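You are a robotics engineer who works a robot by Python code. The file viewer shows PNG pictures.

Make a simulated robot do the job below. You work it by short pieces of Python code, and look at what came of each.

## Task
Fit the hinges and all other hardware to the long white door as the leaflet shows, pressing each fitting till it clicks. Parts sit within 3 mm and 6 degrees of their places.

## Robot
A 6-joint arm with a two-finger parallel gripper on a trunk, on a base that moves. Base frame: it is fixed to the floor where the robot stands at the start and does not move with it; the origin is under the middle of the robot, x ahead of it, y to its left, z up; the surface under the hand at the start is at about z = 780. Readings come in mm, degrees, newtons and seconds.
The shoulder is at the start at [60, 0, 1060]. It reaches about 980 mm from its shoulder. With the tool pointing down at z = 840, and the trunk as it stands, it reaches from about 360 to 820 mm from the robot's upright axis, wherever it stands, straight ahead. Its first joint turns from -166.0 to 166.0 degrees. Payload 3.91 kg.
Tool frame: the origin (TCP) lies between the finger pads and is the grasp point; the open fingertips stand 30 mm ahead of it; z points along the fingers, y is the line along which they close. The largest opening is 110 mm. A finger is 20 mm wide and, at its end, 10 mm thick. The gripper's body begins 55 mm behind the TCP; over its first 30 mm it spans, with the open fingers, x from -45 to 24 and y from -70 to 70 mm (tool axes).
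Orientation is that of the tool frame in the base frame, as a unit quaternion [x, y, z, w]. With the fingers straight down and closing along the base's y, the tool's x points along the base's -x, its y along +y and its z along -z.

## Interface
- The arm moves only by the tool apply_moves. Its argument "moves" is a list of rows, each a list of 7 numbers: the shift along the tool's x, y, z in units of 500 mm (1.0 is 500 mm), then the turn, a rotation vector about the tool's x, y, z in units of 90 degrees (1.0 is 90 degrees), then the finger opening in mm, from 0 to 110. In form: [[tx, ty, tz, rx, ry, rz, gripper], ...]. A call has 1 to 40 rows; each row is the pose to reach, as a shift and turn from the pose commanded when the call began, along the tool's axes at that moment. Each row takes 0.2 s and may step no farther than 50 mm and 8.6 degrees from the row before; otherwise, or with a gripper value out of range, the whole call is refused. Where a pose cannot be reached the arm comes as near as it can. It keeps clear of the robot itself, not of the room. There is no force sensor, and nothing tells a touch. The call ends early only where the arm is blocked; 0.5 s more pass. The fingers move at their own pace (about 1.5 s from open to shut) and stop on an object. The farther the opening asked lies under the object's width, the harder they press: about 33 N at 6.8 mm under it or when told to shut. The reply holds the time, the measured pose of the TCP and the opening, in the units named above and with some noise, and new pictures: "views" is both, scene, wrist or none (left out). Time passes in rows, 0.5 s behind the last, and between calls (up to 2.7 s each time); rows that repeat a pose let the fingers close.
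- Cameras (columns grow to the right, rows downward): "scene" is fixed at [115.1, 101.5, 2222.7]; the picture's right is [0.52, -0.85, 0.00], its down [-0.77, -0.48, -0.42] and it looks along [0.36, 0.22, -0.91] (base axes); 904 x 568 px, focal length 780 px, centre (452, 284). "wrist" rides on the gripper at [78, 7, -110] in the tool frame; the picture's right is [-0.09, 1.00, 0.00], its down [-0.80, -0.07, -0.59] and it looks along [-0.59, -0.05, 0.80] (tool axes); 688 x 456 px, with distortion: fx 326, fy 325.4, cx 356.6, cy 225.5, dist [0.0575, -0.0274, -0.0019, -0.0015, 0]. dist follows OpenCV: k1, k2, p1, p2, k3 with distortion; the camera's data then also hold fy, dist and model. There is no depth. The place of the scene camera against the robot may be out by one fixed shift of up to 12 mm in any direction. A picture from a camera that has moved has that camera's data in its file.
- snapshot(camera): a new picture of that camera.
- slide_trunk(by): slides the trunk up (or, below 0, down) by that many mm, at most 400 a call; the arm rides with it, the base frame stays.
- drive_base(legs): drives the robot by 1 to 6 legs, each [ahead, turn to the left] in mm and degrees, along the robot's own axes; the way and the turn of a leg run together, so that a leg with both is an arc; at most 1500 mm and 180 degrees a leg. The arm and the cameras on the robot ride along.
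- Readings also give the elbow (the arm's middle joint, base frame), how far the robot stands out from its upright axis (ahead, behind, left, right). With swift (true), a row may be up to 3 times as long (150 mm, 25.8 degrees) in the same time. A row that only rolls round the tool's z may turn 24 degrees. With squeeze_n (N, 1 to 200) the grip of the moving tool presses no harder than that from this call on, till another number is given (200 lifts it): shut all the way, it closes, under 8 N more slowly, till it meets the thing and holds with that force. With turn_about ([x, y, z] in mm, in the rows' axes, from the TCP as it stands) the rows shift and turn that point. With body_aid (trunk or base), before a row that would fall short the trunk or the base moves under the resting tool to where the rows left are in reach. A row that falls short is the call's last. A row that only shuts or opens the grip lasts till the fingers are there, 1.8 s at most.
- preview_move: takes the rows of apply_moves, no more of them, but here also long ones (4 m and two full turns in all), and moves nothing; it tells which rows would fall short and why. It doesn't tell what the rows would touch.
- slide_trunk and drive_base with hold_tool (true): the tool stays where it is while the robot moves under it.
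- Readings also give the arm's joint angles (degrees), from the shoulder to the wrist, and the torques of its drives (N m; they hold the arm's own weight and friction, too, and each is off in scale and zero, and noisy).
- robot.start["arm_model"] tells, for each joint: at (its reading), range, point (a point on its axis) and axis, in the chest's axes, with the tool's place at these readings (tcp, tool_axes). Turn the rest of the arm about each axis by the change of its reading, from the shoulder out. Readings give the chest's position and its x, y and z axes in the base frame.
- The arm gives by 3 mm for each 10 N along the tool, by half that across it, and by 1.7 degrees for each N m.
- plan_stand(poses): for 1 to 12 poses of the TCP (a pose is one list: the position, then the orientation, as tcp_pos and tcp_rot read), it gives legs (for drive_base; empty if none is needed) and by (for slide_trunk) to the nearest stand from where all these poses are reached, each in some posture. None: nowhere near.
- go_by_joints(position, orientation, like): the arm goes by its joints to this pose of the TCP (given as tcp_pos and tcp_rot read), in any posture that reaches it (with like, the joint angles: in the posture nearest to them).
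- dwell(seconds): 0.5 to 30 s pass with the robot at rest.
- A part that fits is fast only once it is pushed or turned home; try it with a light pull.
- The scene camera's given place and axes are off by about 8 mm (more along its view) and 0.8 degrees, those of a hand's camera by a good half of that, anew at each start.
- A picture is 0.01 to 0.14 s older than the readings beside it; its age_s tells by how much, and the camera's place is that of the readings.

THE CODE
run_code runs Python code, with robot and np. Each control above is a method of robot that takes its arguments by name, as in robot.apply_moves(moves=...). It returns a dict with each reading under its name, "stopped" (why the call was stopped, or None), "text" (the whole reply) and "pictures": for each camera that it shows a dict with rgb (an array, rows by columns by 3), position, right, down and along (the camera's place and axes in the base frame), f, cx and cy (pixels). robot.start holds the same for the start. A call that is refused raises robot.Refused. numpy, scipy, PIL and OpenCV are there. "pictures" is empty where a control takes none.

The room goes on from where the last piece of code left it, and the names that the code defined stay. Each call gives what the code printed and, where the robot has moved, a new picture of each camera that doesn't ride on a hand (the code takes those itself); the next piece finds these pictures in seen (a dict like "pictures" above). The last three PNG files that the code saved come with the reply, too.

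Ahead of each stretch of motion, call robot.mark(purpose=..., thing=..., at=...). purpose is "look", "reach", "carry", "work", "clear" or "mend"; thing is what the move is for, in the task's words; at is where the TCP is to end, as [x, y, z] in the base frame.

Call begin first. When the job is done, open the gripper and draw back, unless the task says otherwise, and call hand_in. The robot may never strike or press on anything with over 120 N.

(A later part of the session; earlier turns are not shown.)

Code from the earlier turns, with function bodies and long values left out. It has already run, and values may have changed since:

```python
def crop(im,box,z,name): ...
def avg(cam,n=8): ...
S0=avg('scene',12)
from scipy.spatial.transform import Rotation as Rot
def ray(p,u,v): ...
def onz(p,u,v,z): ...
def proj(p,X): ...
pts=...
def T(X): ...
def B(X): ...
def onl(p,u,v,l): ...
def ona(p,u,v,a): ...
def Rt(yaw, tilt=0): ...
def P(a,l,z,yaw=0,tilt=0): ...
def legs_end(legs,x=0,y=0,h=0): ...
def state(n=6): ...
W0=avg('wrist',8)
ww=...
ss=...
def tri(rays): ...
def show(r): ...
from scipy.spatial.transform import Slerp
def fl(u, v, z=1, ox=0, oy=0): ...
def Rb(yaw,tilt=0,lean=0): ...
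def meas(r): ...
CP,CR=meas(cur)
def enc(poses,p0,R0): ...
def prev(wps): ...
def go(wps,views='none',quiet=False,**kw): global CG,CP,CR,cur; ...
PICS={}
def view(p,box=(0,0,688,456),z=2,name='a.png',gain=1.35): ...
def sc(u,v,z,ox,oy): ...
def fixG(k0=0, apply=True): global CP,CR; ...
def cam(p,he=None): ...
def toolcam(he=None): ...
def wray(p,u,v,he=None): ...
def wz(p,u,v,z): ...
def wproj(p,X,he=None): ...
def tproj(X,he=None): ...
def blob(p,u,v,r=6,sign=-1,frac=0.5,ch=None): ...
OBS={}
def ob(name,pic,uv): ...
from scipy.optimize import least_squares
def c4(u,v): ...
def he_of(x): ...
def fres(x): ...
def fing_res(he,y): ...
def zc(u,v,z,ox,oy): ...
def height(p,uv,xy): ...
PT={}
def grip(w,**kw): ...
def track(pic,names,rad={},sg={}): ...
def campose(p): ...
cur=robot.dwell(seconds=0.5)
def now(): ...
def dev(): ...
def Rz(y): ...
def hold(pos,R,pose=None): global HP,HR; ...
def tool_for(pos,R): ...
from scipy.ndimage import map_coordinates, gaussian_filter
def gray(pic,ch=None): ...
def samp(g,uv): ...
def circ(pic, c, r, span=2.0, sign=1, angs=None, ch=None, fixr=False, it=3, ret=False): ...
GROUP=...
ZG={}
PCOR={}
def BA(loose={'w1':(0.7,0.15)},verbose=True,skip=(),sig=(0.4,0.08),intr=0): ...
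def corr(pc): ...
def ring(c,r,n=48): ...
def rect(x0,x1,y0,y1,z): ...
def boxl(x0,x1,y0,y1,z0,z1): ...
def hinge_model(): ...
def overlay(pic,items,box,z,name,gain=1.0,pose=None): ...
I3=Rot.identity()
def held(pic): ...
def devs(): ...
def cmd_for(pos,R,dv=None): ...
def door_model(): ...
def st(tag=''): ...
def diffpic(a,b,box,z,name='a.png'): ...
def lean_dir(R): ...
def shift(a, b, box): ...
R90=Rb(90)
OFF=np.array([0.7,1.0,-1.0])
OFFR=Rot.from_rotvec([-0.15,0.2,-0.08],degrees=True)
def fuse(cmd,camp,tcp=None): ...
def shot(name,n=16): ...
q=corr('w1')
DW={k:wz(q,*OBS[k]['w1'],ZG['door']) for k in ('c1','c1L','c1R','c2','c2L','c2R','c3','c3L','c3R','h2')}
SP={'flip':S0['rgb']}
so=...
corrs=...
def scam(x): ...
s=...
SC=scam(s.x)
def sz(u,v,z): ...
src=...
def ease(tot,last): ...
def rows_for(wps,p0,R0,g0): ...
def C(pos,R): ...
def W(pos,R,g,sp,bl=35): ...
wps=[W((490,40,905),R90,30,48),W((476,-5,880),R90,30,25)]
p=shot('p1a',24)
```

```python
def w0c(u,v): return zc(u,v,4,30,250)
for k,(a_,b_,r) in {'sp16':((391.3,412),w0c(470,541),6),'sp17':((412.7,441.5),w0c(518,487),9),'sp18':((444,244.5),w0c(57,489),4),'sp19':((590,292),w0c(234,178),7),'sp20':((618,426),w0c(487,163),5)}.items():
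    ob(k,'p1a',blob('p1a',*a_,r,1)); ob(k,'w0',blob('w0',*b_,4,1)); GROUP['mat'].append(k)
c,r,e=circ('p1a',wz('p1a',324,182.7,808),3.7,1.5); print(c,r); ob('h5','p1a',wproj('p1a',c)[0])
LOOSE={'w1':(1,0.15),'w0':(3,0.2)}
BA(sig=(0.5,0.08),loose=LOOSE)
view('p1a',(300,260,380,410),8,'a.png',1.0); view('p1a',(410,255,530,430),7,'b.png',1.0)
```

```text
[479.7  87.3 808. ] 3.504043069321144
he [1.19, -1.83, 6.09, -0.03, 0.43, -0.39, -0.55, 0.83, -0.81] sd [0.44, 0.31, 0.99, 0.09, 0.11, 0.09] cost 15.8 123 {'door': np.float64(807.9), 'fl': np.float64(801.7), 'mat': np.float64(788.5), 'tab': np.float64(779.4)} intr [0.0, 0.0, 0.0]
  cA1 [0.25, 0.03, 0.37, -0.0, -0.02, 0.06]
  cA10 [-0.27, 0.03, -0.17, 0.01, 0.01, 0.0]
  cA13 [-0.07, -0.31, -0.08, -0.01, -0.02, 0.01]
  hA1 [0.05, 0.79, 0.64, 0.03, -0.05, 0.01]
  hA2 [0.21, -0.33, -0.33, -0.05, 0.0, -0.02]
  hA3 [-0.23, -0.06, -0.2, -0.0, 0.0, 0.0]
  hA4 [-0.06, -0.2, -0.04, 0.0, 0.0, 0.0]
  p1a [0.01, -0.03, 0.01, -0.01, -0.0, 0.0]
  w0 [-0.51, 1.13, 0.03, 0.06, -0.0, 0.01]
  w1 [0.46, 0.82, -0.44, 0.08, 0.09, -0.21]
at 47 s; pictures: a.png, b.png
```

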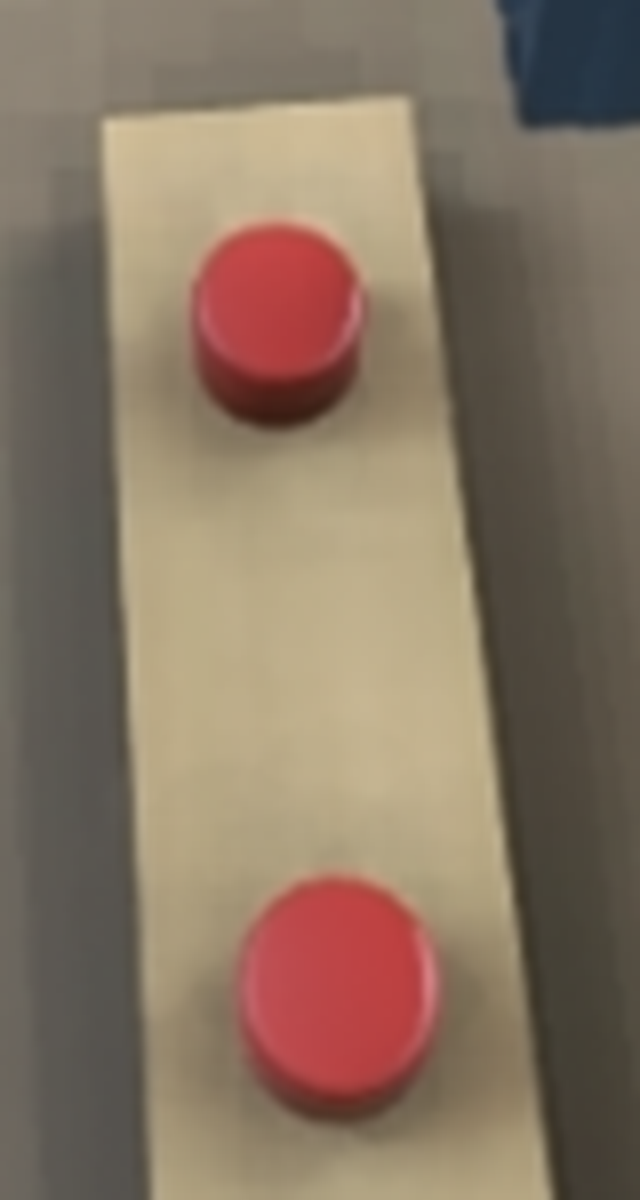

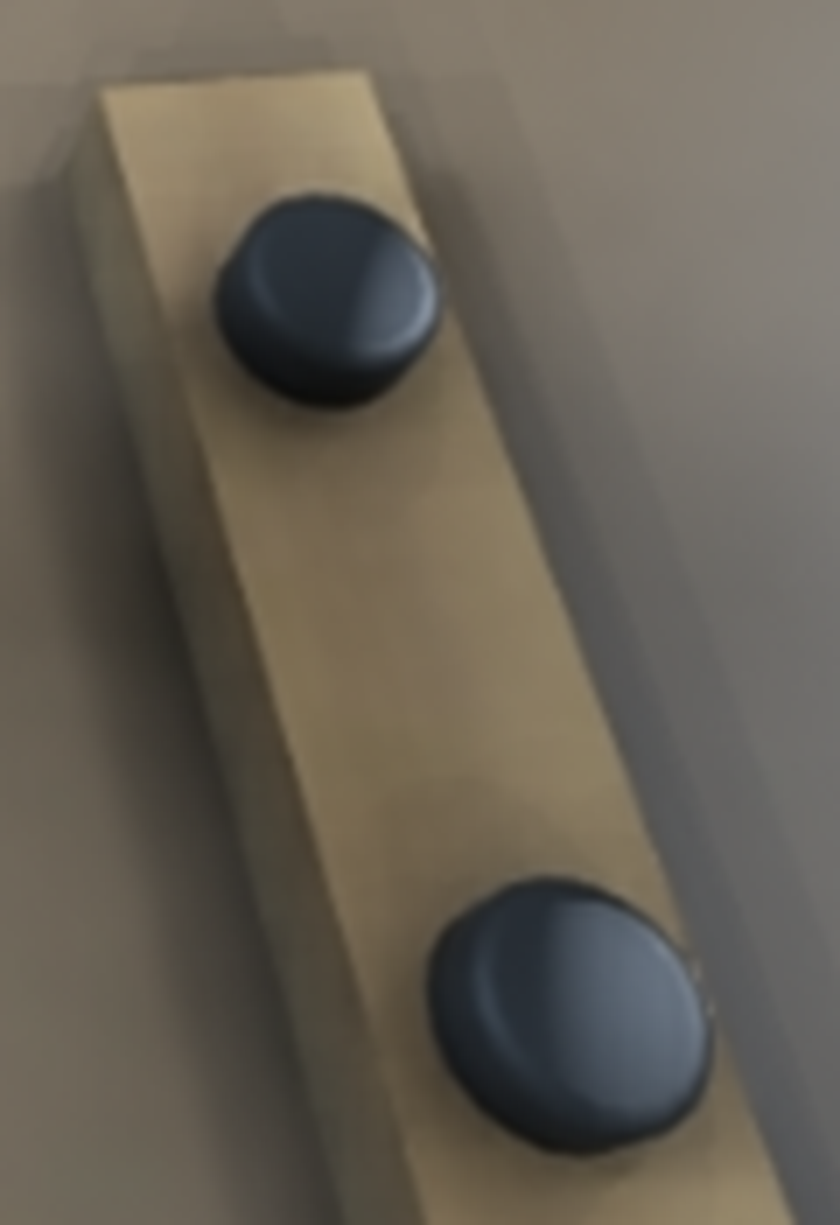

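```python
from scipy.spatial import ConvexHull
def chan(pic,kind):
    im=PICS[pic]['flip'].astype(float)+1e-3; R_,G_,B_=im[...,0],im[...,1],im[...,2]
    if kind=='red': return -G_/np.median(G_)*0+ (R_-G_)/(R_+G_+20)
    if kind=='blue': return (B_-R_)/(R_+B_+20)
    if kind=='green': return (G_-R_)/(R_+G_+20)
    if kind=='gold': return (R_+G_-2*B_)/(R_+G_+2*B_+40)
    if kind=='dark': return -im.mean(2)
    if kind=='bright': return im.mean(2)
def hull_px(q,X):
    uv=wproj(q,X); h=ConvexHull(uv); return uv[h.vertices],h.equations
def edges_along(g,pts_,nrm,span=3.0):
    # strongest falling edge along the outward normals
    ts=np.linspace(-span,span,49); out=[]; wt=[]
    for p_,n_ in zip(pts_,nrm):
        v=samp(g,p_+np.outer(ts,n_)); dv=-np.gradient(gaussian_filter(v,2)); j=np.argmax(dv[2:-2])+2
        w=np.clip(dv-0.5*dv[j],0,None); lo=hi=j
        while lo>0 and w[lo-1]>0: lo-=1
        while hi<48 and w[hi+1]>0: hi+=1
        t=(w[lo:hi+1]@ts[lo:hi+1])/max(w[lo:hi+1].sum(),1e-12); out.append(p_+t*n_); wt.append(max(dv[j],0))
    return np.array(out),np.array(wt)
def outline(q,X,n=60):
    V,_=hull_px(q,X); V=np.vstack([V,V[:1]]); s=np.concatenate([[0],np.cumsum(np.linalg.norm(np.diff(V,axis=0),axis=1))])
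    t=(np.arange(n)+.5)/n*s[-1]; j=np.searchsorted(s,t)-1
    Pp=np.stack([np.interp(t,s,V[:,0]),np.interp(t,s,V[:,1])],1); d=V[j+1]-V[j]; d/=np.linalg.norm(d,axis=1)[:,None]
    return Pp,np.stack([d[:,1],-d[:,0]],1)
def silfit(model,x0,views,prior=None,spans=(4,2.5,1.5),n=60,keep=None):
    # model(x) -> list of point sets (convex bodies); views: (pic,pose,channel image,indices of bodies)
    x=np.array(x0,float)
    for sp in spans:
        data=[]
        for pic,q,g,ids in views:
            for i in ids:
                Pp,N=outline(q,model(x)[i],n)
                if keep: m=keep(pic,Pp,N); Pp,N=Pp[m],N[m]
                E,w=edges_along(g,Pp,N,sp); data.append((q,i,E,np.sqrt(np.clip(w/np.median(w),0,1))))
        def res(y):
            bodies=model(y); out=[]
            for q,i,E,w in data:
                _,eq=hull_px(q,bodies[i]); out.append(w*(E@eq[:,:2].T+eq[:,2]).max(1))
            if prior is not None: out.append(prior(y))
            return np.concatenate(out)
        s=least_squares(res,x,loss='soft_l1',f_scale=0.3,diff_step=None,x_scale=1.0); x=s.x
    return x,float(np.median(np.abs(s.fun)))
def cyl(c,r,z0,z1,ch=0.6): return np.vstack([ring([c[0],c[1],z0],r-0.2,36),ring([c[0],c[1],z0+.3],r,36),ring([c[0],c[1],z1-ch],r,36),ring([c[0],c[1],z1],r-ch,36)])
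qa,q0=corr('p1a'),corr('w0')
print('rack corners',tri([wray(qa,*zc(100,90,7,410,255)),wray(q0,*w0c(122,523))]),tri([wray(qa,*zc(368,70,7,410,255)),wray(q0,*w0c(124,438))]),tri([wray(qa,*zc(410,97,8,300,260)),wray(q0,*w0c(108,721))]))
t1=tri([wray(qa,*zc(278,302,8,300,260)),wray(q0,*w0c(180,738))]); t2=tri([wray(qa,*zc(338,985,8,300,260)),wray(q0,*w0c(385,650))]); print(t1,t2)
x,e=silfit(lambda x:[cyl(x[0:2],x[4],x[5],x[6]),cyl(x[2:4],x[4],x[5],x[6])],[*t1[0][:2],*t2[0][:2],6,t1[0][2]-9,t1[0][2]],[('p1a',qa,chan('p1a','red'),[0,1]),('w0',q0,chan('w0','red'),[0,1])])
print(np.round(x,2).tolist(),e); PINS=x
```

```text
rack corners (array([535.7,   9.4, 809.5]), [0.21, 0.21]) (array([560.6,  11.9, 806. ]), [0.3, 0.3]) (array([491.7,  13.3, 803.7]), [0.16, 0.16])
(array([479.7,  -5.1, 808.3]), [0.13, 0.13]) (array([479.3, -50.5, 810.3]), [0.2, 0.2])
[479.35, -7.09, 479.16, -50.83, 5.71, 804.46, 813.12] 0.1522082482873437
at 47 s; pictures: none, as the robot has not moved
```

```python
g=np.array([479.35,-7.1,837.0])
go([W(g+[0,0,14],R90,24,16,8),W(g,R90,24,8)])
p=shot('p1b',16)
track('p1b',['sp16','sp18'],{'sp16':7,'sp18':4})
x,e=silfit(lambda x:[cyl(x[0:2],x[4],x[5],x[6]),cyl(x[2:4],x[4],x[5],x[6])],PINS,[('p1a',qa,chan('p1a','red'),[0,1]),('p1b',PICS['p1b'],chan('p1b','red'),[0,1]),('w0',q0,chan('w0','red'),[0,1])])
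print(np.round(x,2).tolist(),e,p['meas'][0])
def fingers(w): return [np.array([[10,s*w/2,-10],[10,s*w/2,30],[-10,s*w/2,30],[-10,s*w/2,-10]],float) for s in (-1,1)]
overlay('p1b',[([ring([*x[:2],x[5]],x[4]),ring([*x[:2],x[6]],x[4])],np.zeros(3),I3,(0,255,0)),(fingers(24),*p['meas'],(255,255,0))],(270,200,400,330),7,'a.png')
```

```text
cmd [478.7  -8.1 838. ] dev [1.65, -0.65, -1.3] rot [-0.08, 0.11, 0.11] w 24.4 j [58.6, 47.2, 0.0, 93.2, 0.2, 39.6, -151.5] t 48.7
sp16 [-1.2 -1.3]; sp18 [-1.  -0.9]; 
[479.12, -7.44, 478.9, -51.01, 5.68, 805.24, 814.35] 0.2788061032383855 [479.7  -7.7 837.2]
at 49 s; pictures: scene, a.png
```

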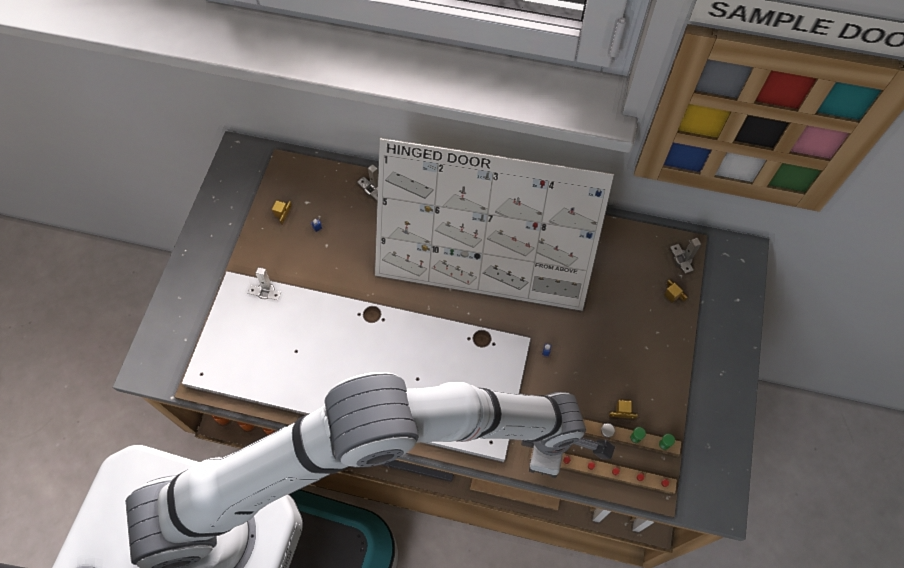

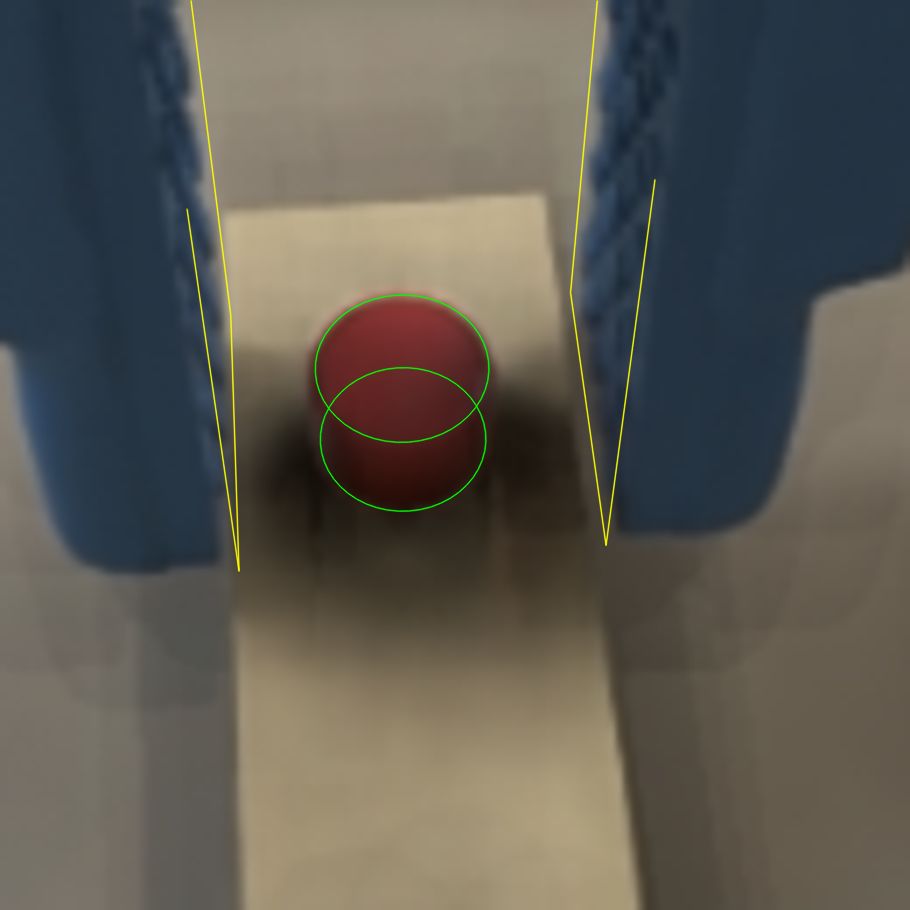

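```python
grip(0); shot('p1c',16)
q=corr('cA13')
fr=circ('cA13',wz('cA13',334,340.3,809.3),3.0,1.2); fl_=circ('cA13',wz('cA13',328,273.3,809.3),3.0,1.2); print(fr,fl_)
hR=np.array([663.6,565.3,810.]); 
robot.mark(purpose='carry',thing='red pin',at=list(B(hR+[0,0,32])))
wps=[(CP+[0,0,36],CR,0,12,12),W((645,490,888),R90,0,48),W(hR+[0,0,58],R90,0,22)]
go(wps)
p=shot('p1d',24); view(p,gain=1.0); diffpic('p1c','p1d',(280,220,380,350),7,'b.png')
```

```text
cmd [478.7  -8.1 838. ] dev [2.12, -0.17, 0.7] rot [-0.08, 0.11, 0.11] w 10.2 j [58.6, 47.2, 0.0, 93.2, 0.2, 39.7, -151.5] t 49.5
(array([664.7, 565.9, 809.3]), np.float64(3.0925118860959895), 0.07776428530980052) (array([664.9, 615.2, 809.3]), np.float64(2.981943408812679), 0.08303302524899864)
cmd [662.9 564.3 869. ] dev [1.27, 0.93, -0.6] rot [-0.08, 0.11, 0.11] w 10.2 j [-10.0, 33.2, 0.0, 116.5, 0.1, 30.1, -82.8] t 53.8
at 54 s; pictures: scene, a.png, b.png
```

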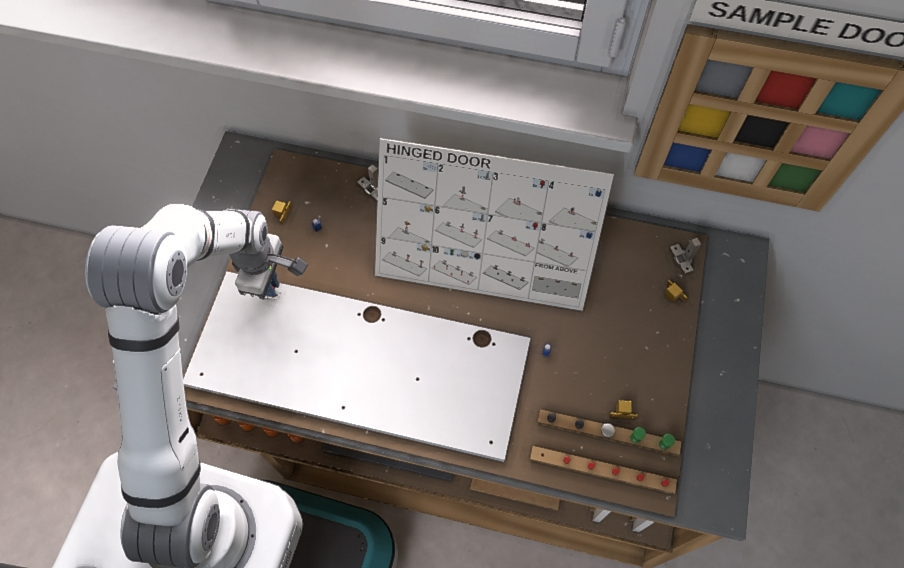

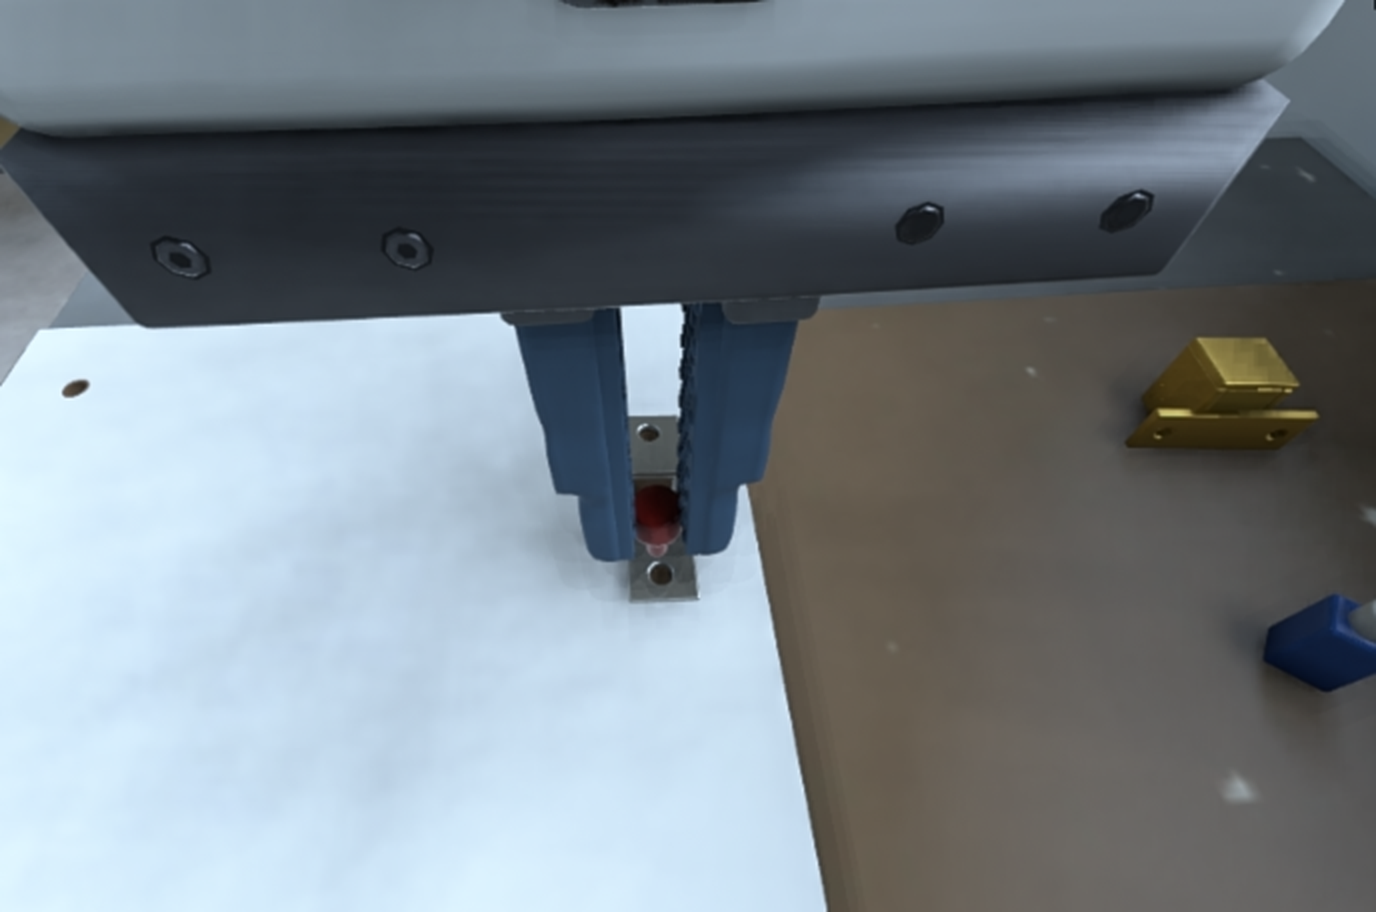

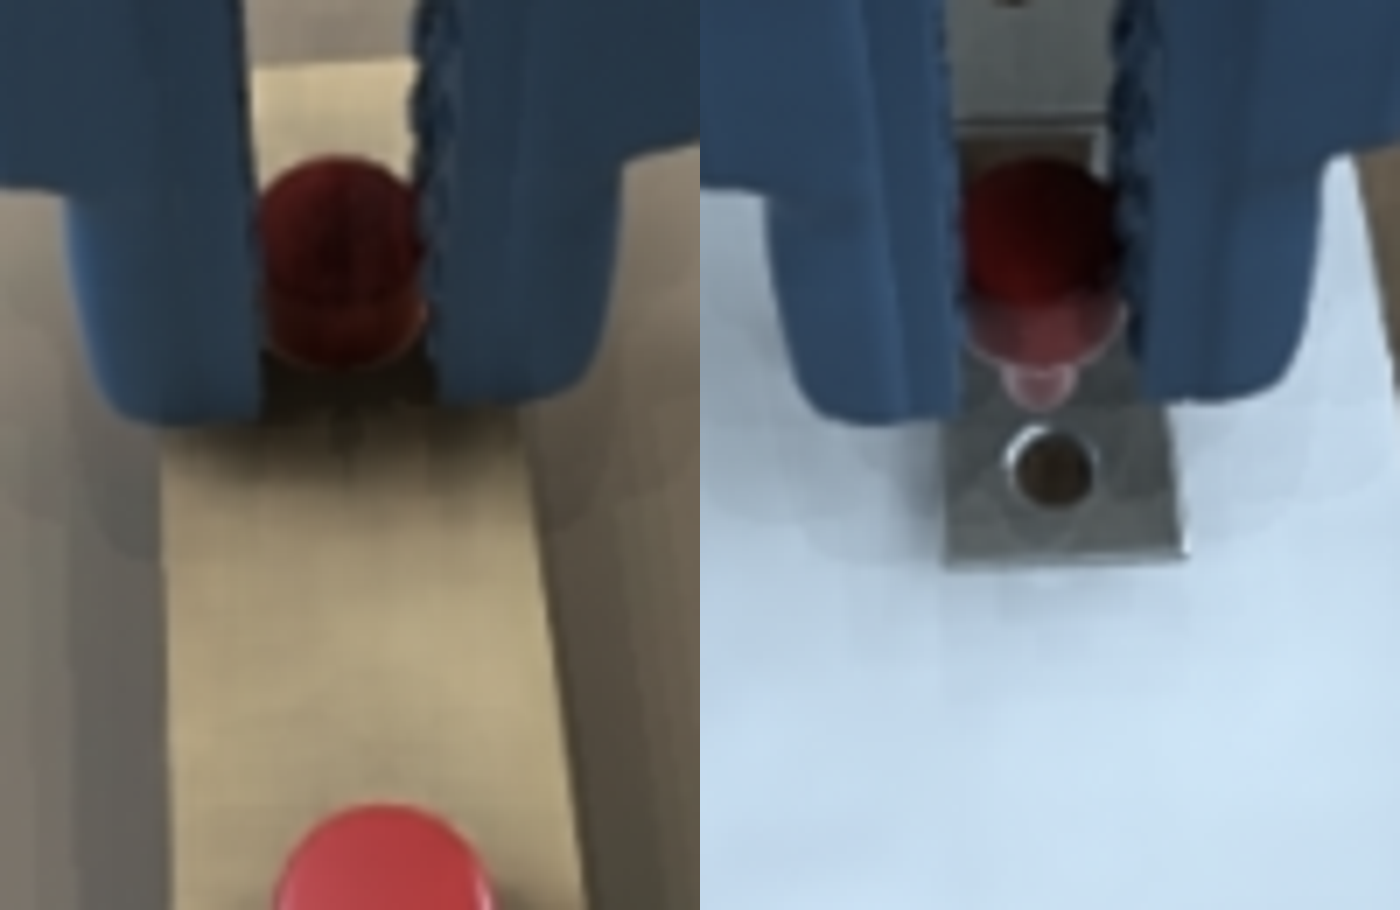

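```python
track('p1c',['sp16','sp18'],{'sp16':7,'sp18':4})
track('p1d',['sp13','sp15','h3'],{'sp13':5,'sp15':11,'h3':10})
track('cA13',[],{})
BA(sig=(0.5,0.08),loose=LOOSE,verbose=False)
print({k:np.round(PCOR[k],2).tolist() for k in ('p1a','p1b','p1c','p1d','cA13')})
x,e=silfit(lambda x:[cyl(x[0:2],x[4],x[5],x[6]),cyl(x[2:4],x[4],x[5],x[6])],PINS,[(k,corr(k),chan(k,'red'),[0,1]) for k in ('p1a','p1b','w0')])
print(np.round(x,2).tolist(),e); PINS=x; PR,PH=x[4],x[6]-x[5]
def corrpic(pc):
    p=dict(PICS[pc]); p['meas']=corr(pc)['meas']; PICS[pc+'_']=p; return pc+'_'
TOOL={'meas':(np.zeros(3),I3)}
def tcyl(x,y,zb,r,h): # head in the tool frame: bottom at z=zb, top at zb-h
    X=cyl([0,0],r,0,h); return X*[1,1,-1]+[x,y,zb]
zb=corr('p1c')['meas'][0][2]-x[5]; print('zb',zb)
def pin_in_hand(pic,zb,x0=(0,0)):
    y,e=silfit(lambda y:[tcyl(y[0],y[1],zb,PR,PH)],x0,[(pic,TOOL,chan(pic,'red'),[0])],keep=lambda pic,P_,N:(N[:,1]<-0.55)|((N[:,1]>0.5)&(N[:,1]<0.86)),spans=(3,2,1.5))
    return np.array([y[0],y[1],zb]),e
t,R=corr('p1c')['meas']; print('from rack',R.inv().apply(np.array([x[0],x[1],x[5]])-t))
print(pin_in_hand('p1c',zb),pin_in_hand('p1d',zb))
k=corrpic('p1d')
fr=circ(k,wz(k,330.3,287,809.0),3.0,1.2); fl_=circ(k,wz(k,324,216.5,809.0),3.0,1.2); print(fr,fl_)
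k2=corrpic('cA13'); print(circ(k2,wz(k2,334,340.3,809),3.0,1.2),circ(k2,wz(k2,328,273.3,809),3.0,1.2))
HP=pin_in_hand('p1d',zb)[0]; t,R=PICS[k]['meas']; pb=t+R.apply(HP); print('pin bottom',pb)
overlay(k,[([ring([0,0,0],PR),ring([0,0,PH],PR),ring([0,0,-10],2.4),ring([0,0,-14],2.4)],pb,I3,(0,255,0)),([ring([0,0,0],3.1),ring([0,0,1],3.6)],fr[0],I3,(255,255,0))],(305,235,355,305),14,'a.png',gain=1.4);
```

```text
sp16 [-1.4 -2. ]; sp18 [-1.  -1.4]; 
sp13 [ 0.  -0.7]; sp15 [ 0.1 -0.8]; h3 [-0.3  0.3]; 

he [1.23, -1.93, 6.03, -0.06, 0.44, -0.4, -0.54, 0.85, -0.79] sd [0.42, 0.29, 0.93, 0.08, 0.11, 0.09] cost 17.5 137 {'door': np.float64(807.7), 'fl': np.float64(801.8), 'mat': np.float64(788.6), 'tab': np.float64(779.4)} intr [0.0, 0.0, 0.0]
{'p1a': [-0.27, 0.36, 0.16, 0.01, 0.0, 0.02], 'p1b': [0.13, -0.07, -0.05, -0.0, -0.0, -0.01], 'p1c': [0.16, -0.31, -0.17, -0.01, 0.0, -0.0], 'p1d': [0.05, -0.09, -0.13, -0.02, 0.03, -0.05], 'cA13': [-0.09, -0.32, -0.04, -0.0, -0.04, 0.02]}
[479.14, -6.62, 478.88, -50.47, 5.74, 804.13, 813.09] 0.18490209014777292
zb 33.303400801464704
from rack [-1.2  0.8 33.3]
(array([-1.1,  0.1, 33.3]), 0.07146421359831834) (array([-1.2,  0.2, 33.3]), 0.10882943474155127)
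(array([664.8, 565.7, 809. ]), np.float64(3.092235558410817), 0.05921638894110312) (array([664.8, 615. , 809. ]), np.float64(3.0451487713248517), 0.06641166130844534)
(array([664.7, 565.7, 809. ]), np.float64(3.0972323061048024), 0.07770038804764418) (array([664.8, 615.1, 809. ]), np.float64(2.986341066787152), 0.08335641845170258)
pin bottom [663.7 566.4 834.7]
at 54 s; pictures: a.png
```

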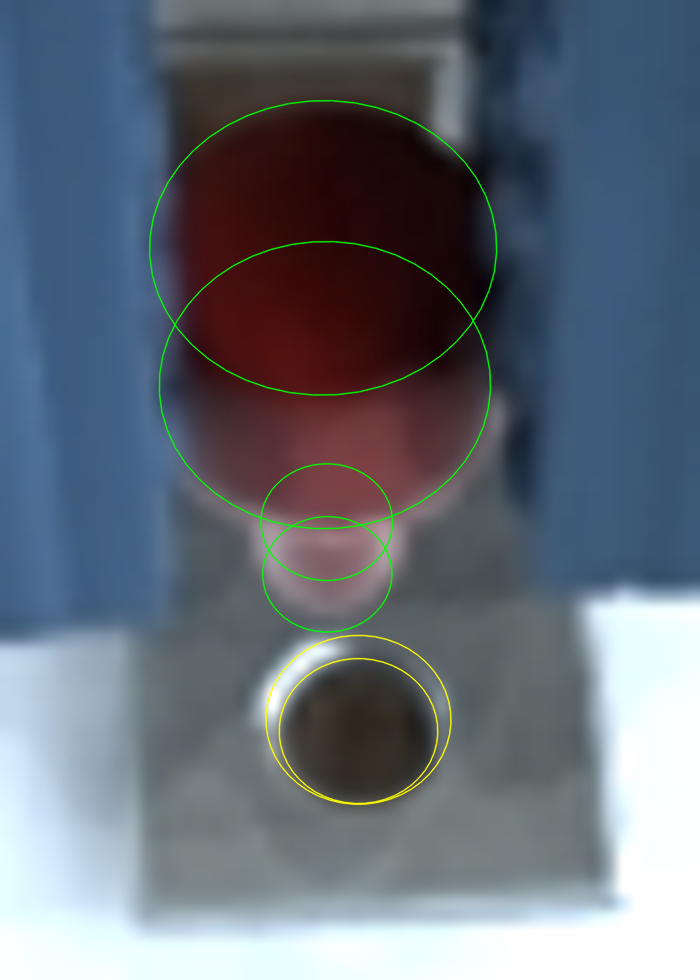

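```python
hole=np.array([664.8,565.7,810.])
d=hole-pb; d[0]-=0.1
go([(CP+[d[0],d[1],-10],CR,0,5)])
p=shot('p1e',16)
def pinview(pic,hole,name='a.png'):
    t,R=PICS[pic]['meas']; pb=t+R.apply(HP); print('pin bottom',np.round(pb,2).tolist())
    overlay(pic,[([ring([0,0,0],PR),ring([0,0,PH],PR),ring([0,0,-10],2.7)],pb,I3,(0,255,0)),([ring([0,0,-1],3.1),ring([0,0,0],3.6)],hole,I3,(255,255,0))],(305,195,355,305),10,name,gain=1.4)
pinview('p1e',hole)
print(circ('p1e',[664.8,615,809],3.0,1.2))
```

```text
cmd [663.9 563.6 859. ] dev [0.82, 0.49, -0.2] rot [-0.08, 0.11, 0.11] w 10.2 j [-10.0, 34.4, 0.0, 116.4, 0.1, 29.0, -82.8] t 55.2
pin bottom [664.31, 565.85, 824.78]
(array([664.7, 613.9, 809. ]), np.float64(2.9484145044266277), 0.07828761199397424)
at 55 s; pictures: scene, a.png
```

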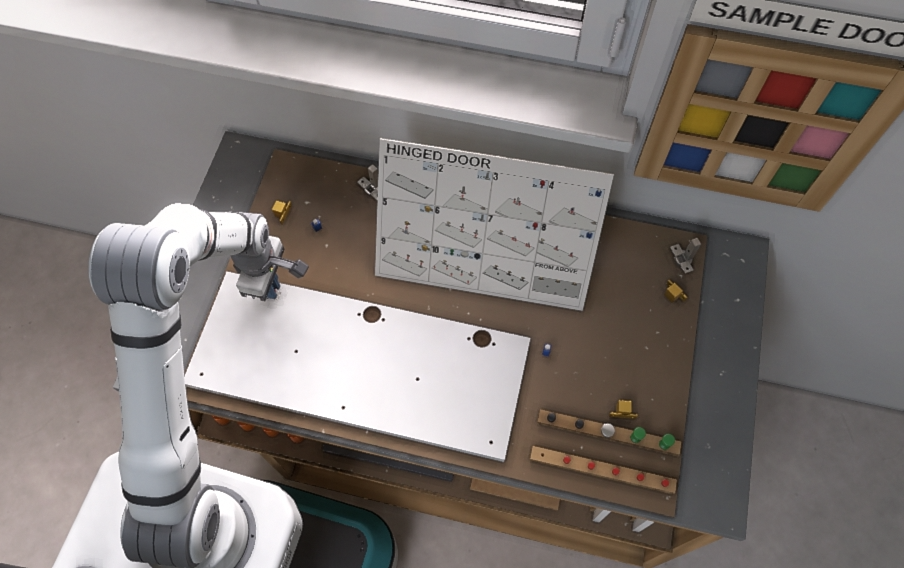

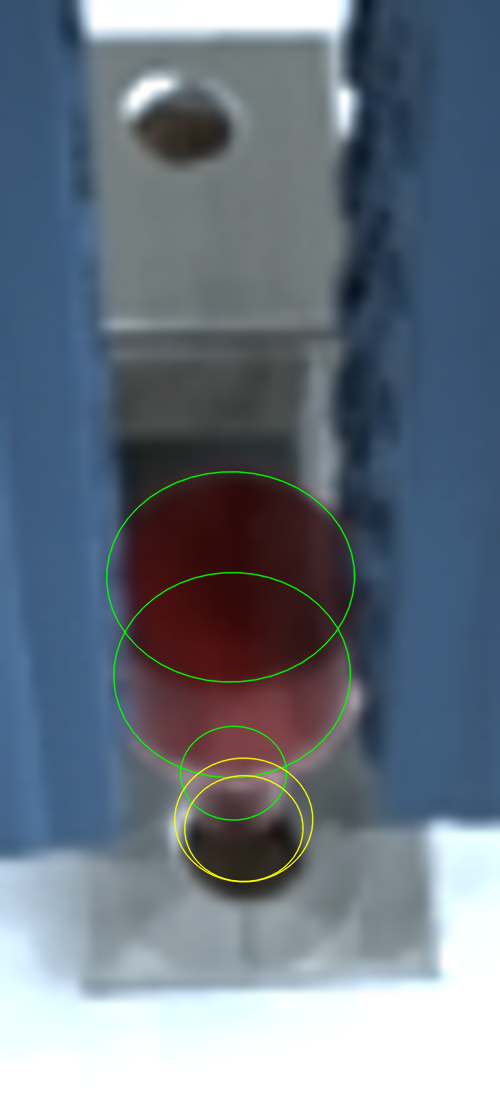

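```python
def force():
    # vertical force from shoulder and elbow torques against a free reading
    return np.array(cur['joint torques'])[[1,3]]
tq0=force(); b0=CP+[0.3,-0.7,0]
robot.mark(purpose='work',thing='red pin',at=list(B(hole+[0,0,33])))
go([(b0+[0,0,-1.5],CR,0,3,0.5),(b0+[0,0,-13],CR,0,4)]); st(); print(force()-tq0)
p=shot('p1f',16); pinview('p1f',hole)
```

```text
cmd [664.2 562.9 846. ] dev [2.23, 0.31, 3.3] rot [-0.11, -0.05, 0.11] w 10.6 j [-9.8, 35.7, 0.0, 116.4, 0.2, 27.7, -83.1] t 56.5
 camdev [0.75, 2.68, 1.89] rot [0.11, -0.06, -0.04] part [664.9, 566.9, 814.59] tq [0.52, -16.88, -1.01, -5.2, -0.18, -0.21, 0.32]
[3.6 1.4]
pin bottom [665.11, 565.35, 813.14]
at 57 s; pictures: scene, a.png
```

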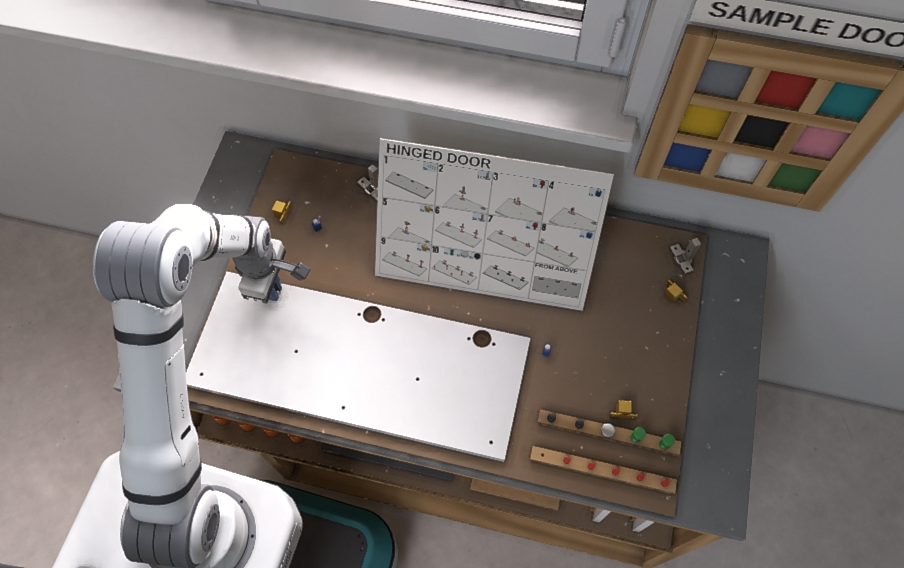

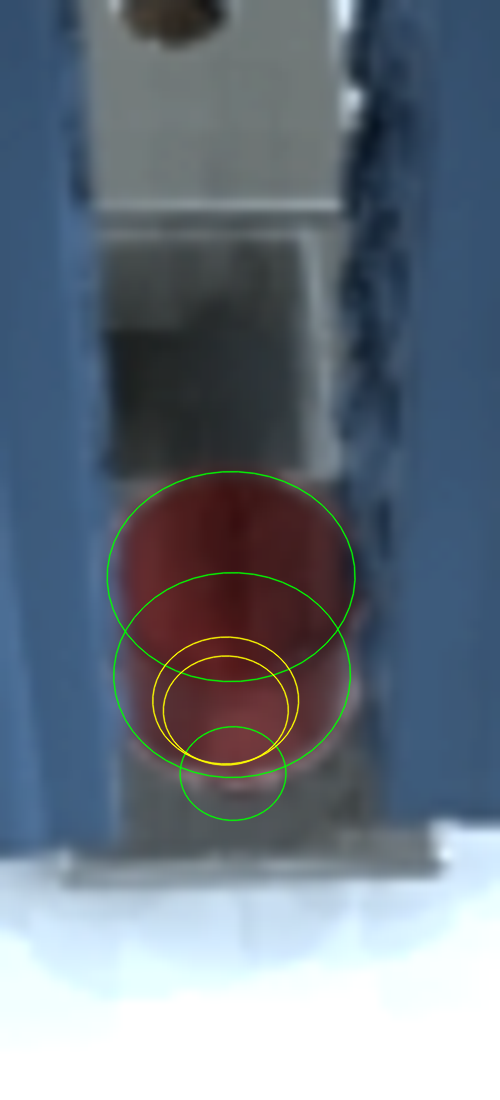

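```python
go([(CP+[0,0,-9],CR,0,3)]); st(); print(force()-tq0)
p=shot('p1g',16); diffpic('p1f','p1g',(300,180,360,300),8)
print(shift('p1f','p1g',(560,140,665,205)), shift('p1f','p1g',(318,238,340,275)))
```

```text
cmd [664.2 562.9 837. ] dev [0.71, 0.49, 5.9] rot [-0.04, -0.15, 0.11] w 10.3 j [-9.9, 36.4, 0.0, 116.3, 0.1, 27.0, -82.9] t 57.9
 camdev [0.2, 1.53, 6.32] rot [-0.09, -0.07, 0.03] part [664.36, 565.64, 810.02] tq [1.48, -12.58, -0.59, -3.83, -0.05, -0.48, 0.3]
[7.9 2.8]
[ 7.6 -7.9] [ 7.2 12.9]
at 58 s; pictures: scene, a.png
```

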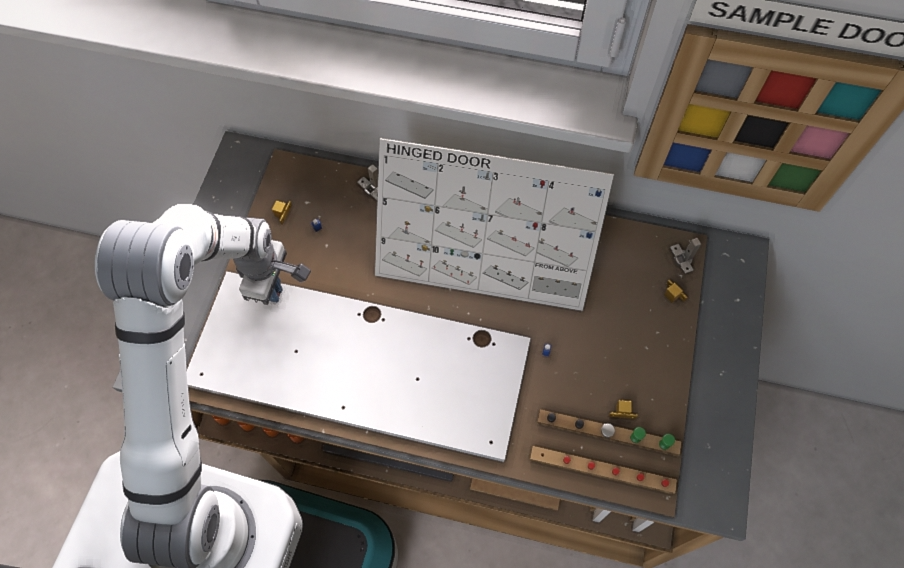

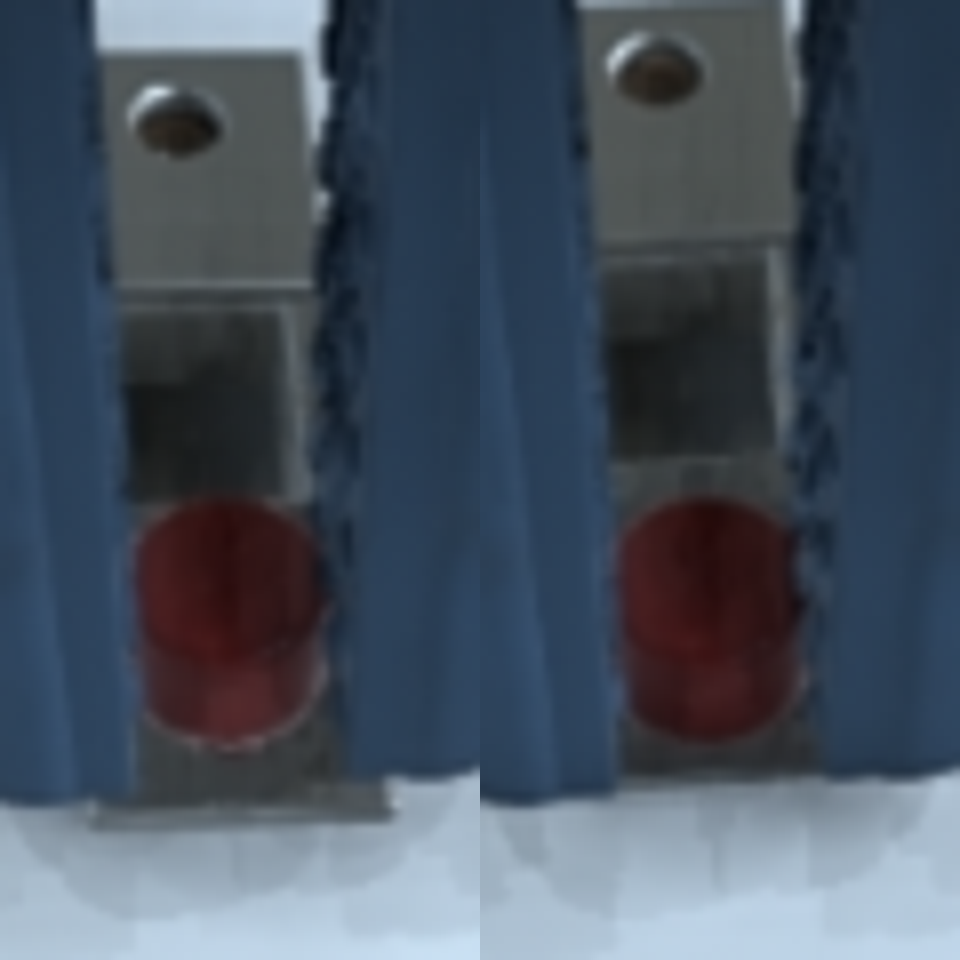

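```python
go([(CP+[0,0,9],CR,0,5)]); st(); print(force()-tq0)
p=shot('p1h',16); diffpic('p1g','p1h',(300,170,360,300),8)
print('gold',shift('p1g','p1h',(570,135,672,198)),'far hole',shift('p1g','p1h',(313,180,331,196)))
```

```text
cmd [664.2 562.9 846. ] dev [0.81, 0.46, -3.0] rot [-0.15, 0.2, 0.11] w 10.3 j [-9.9, 36.2, 0.0, 116.5, -0.1, 27.2, -82.7] t 59.0
 camdev [0.7, 1.58, -3.19] rot [-0.15, 0.12, -0.09] part [664.75, 565.65, 809.51] tq [-0.94, -22.12, -0.63, -6.72, 0.18, -0.01, 0.27]
[-1.6 -0.1]
gold [ 0.5 -0.8] far hole [ 0.1 -0.2]
at 59 s; pictures: scene, a.png
```

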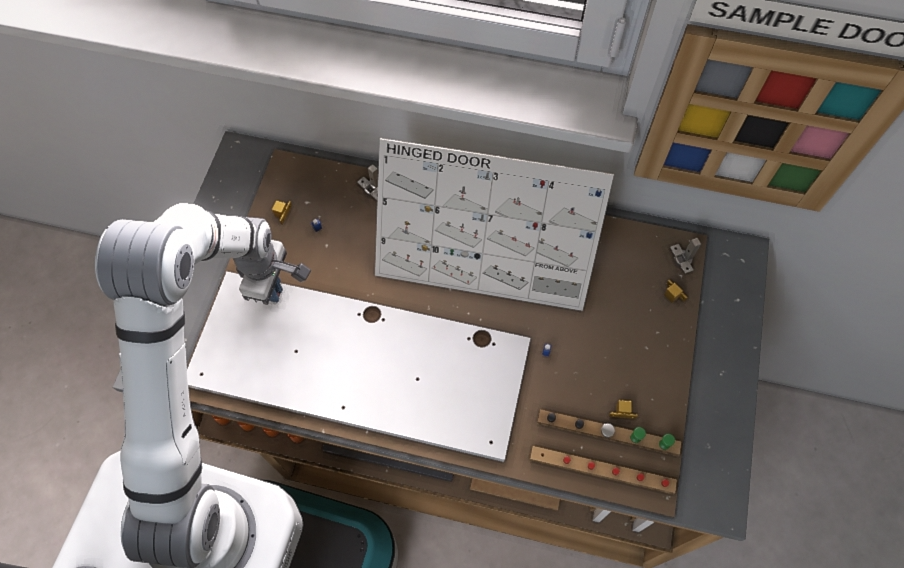

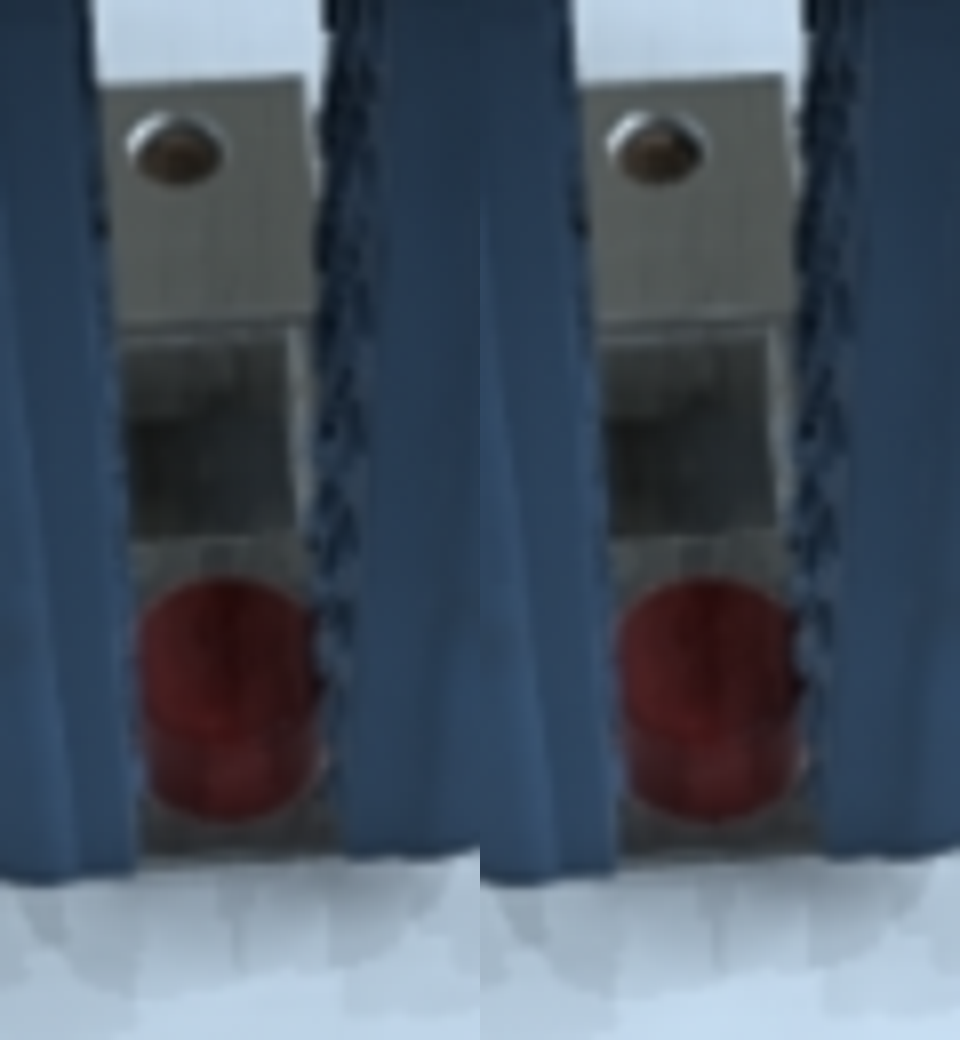

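```python
robot.mark(purpose='clear',thing='red pin',at=list(B(CP+[0,0,35])))
go([(CP+[0,0,-1.8],CR,24,5)],quiet=True)
print(cur['gripper_width'],cur['clock'])
g=np.array([478.9,-50.5,836.6])
robot.mark(purpose='reach',thing='red pin',at=list(B(g)))
go([(CP+[0,-3,42],CR,24,20,18),W(g+[5,12,48],R90,24,48,25),W(g+[0,0,14],R90,24,16,6),W(g,R90,24,8)])
p=shot('p2b',16)
def pin_on_rack(pic,xy,zb=804.1):
    x,e=silfit(lambda x:[cyl(x,PR,zb,zb+PH)],xy,[(pic,PICS[pic],chan(pic,'red'),[0])]); return x,e
print(pin_on_rack('p2b',g[:2]),p['meas'][0]); view(p,gain=1.0)
```

```text
24.4 59.8
cmd [478.2 -51.5 837.6] dev [2.33, 1.2, 0.8] rot [-0.15, 0.2, 0.11] w 24.4 j [60.5, 51.3, 0.0, 84.3, 0.1, 44.3, -153.3] t 64.3
(array([478.7, -50.2]), 0.1544985394447167) [479.4 -50.4 837.3]
at 64 s; pictures: scene, a.png
```

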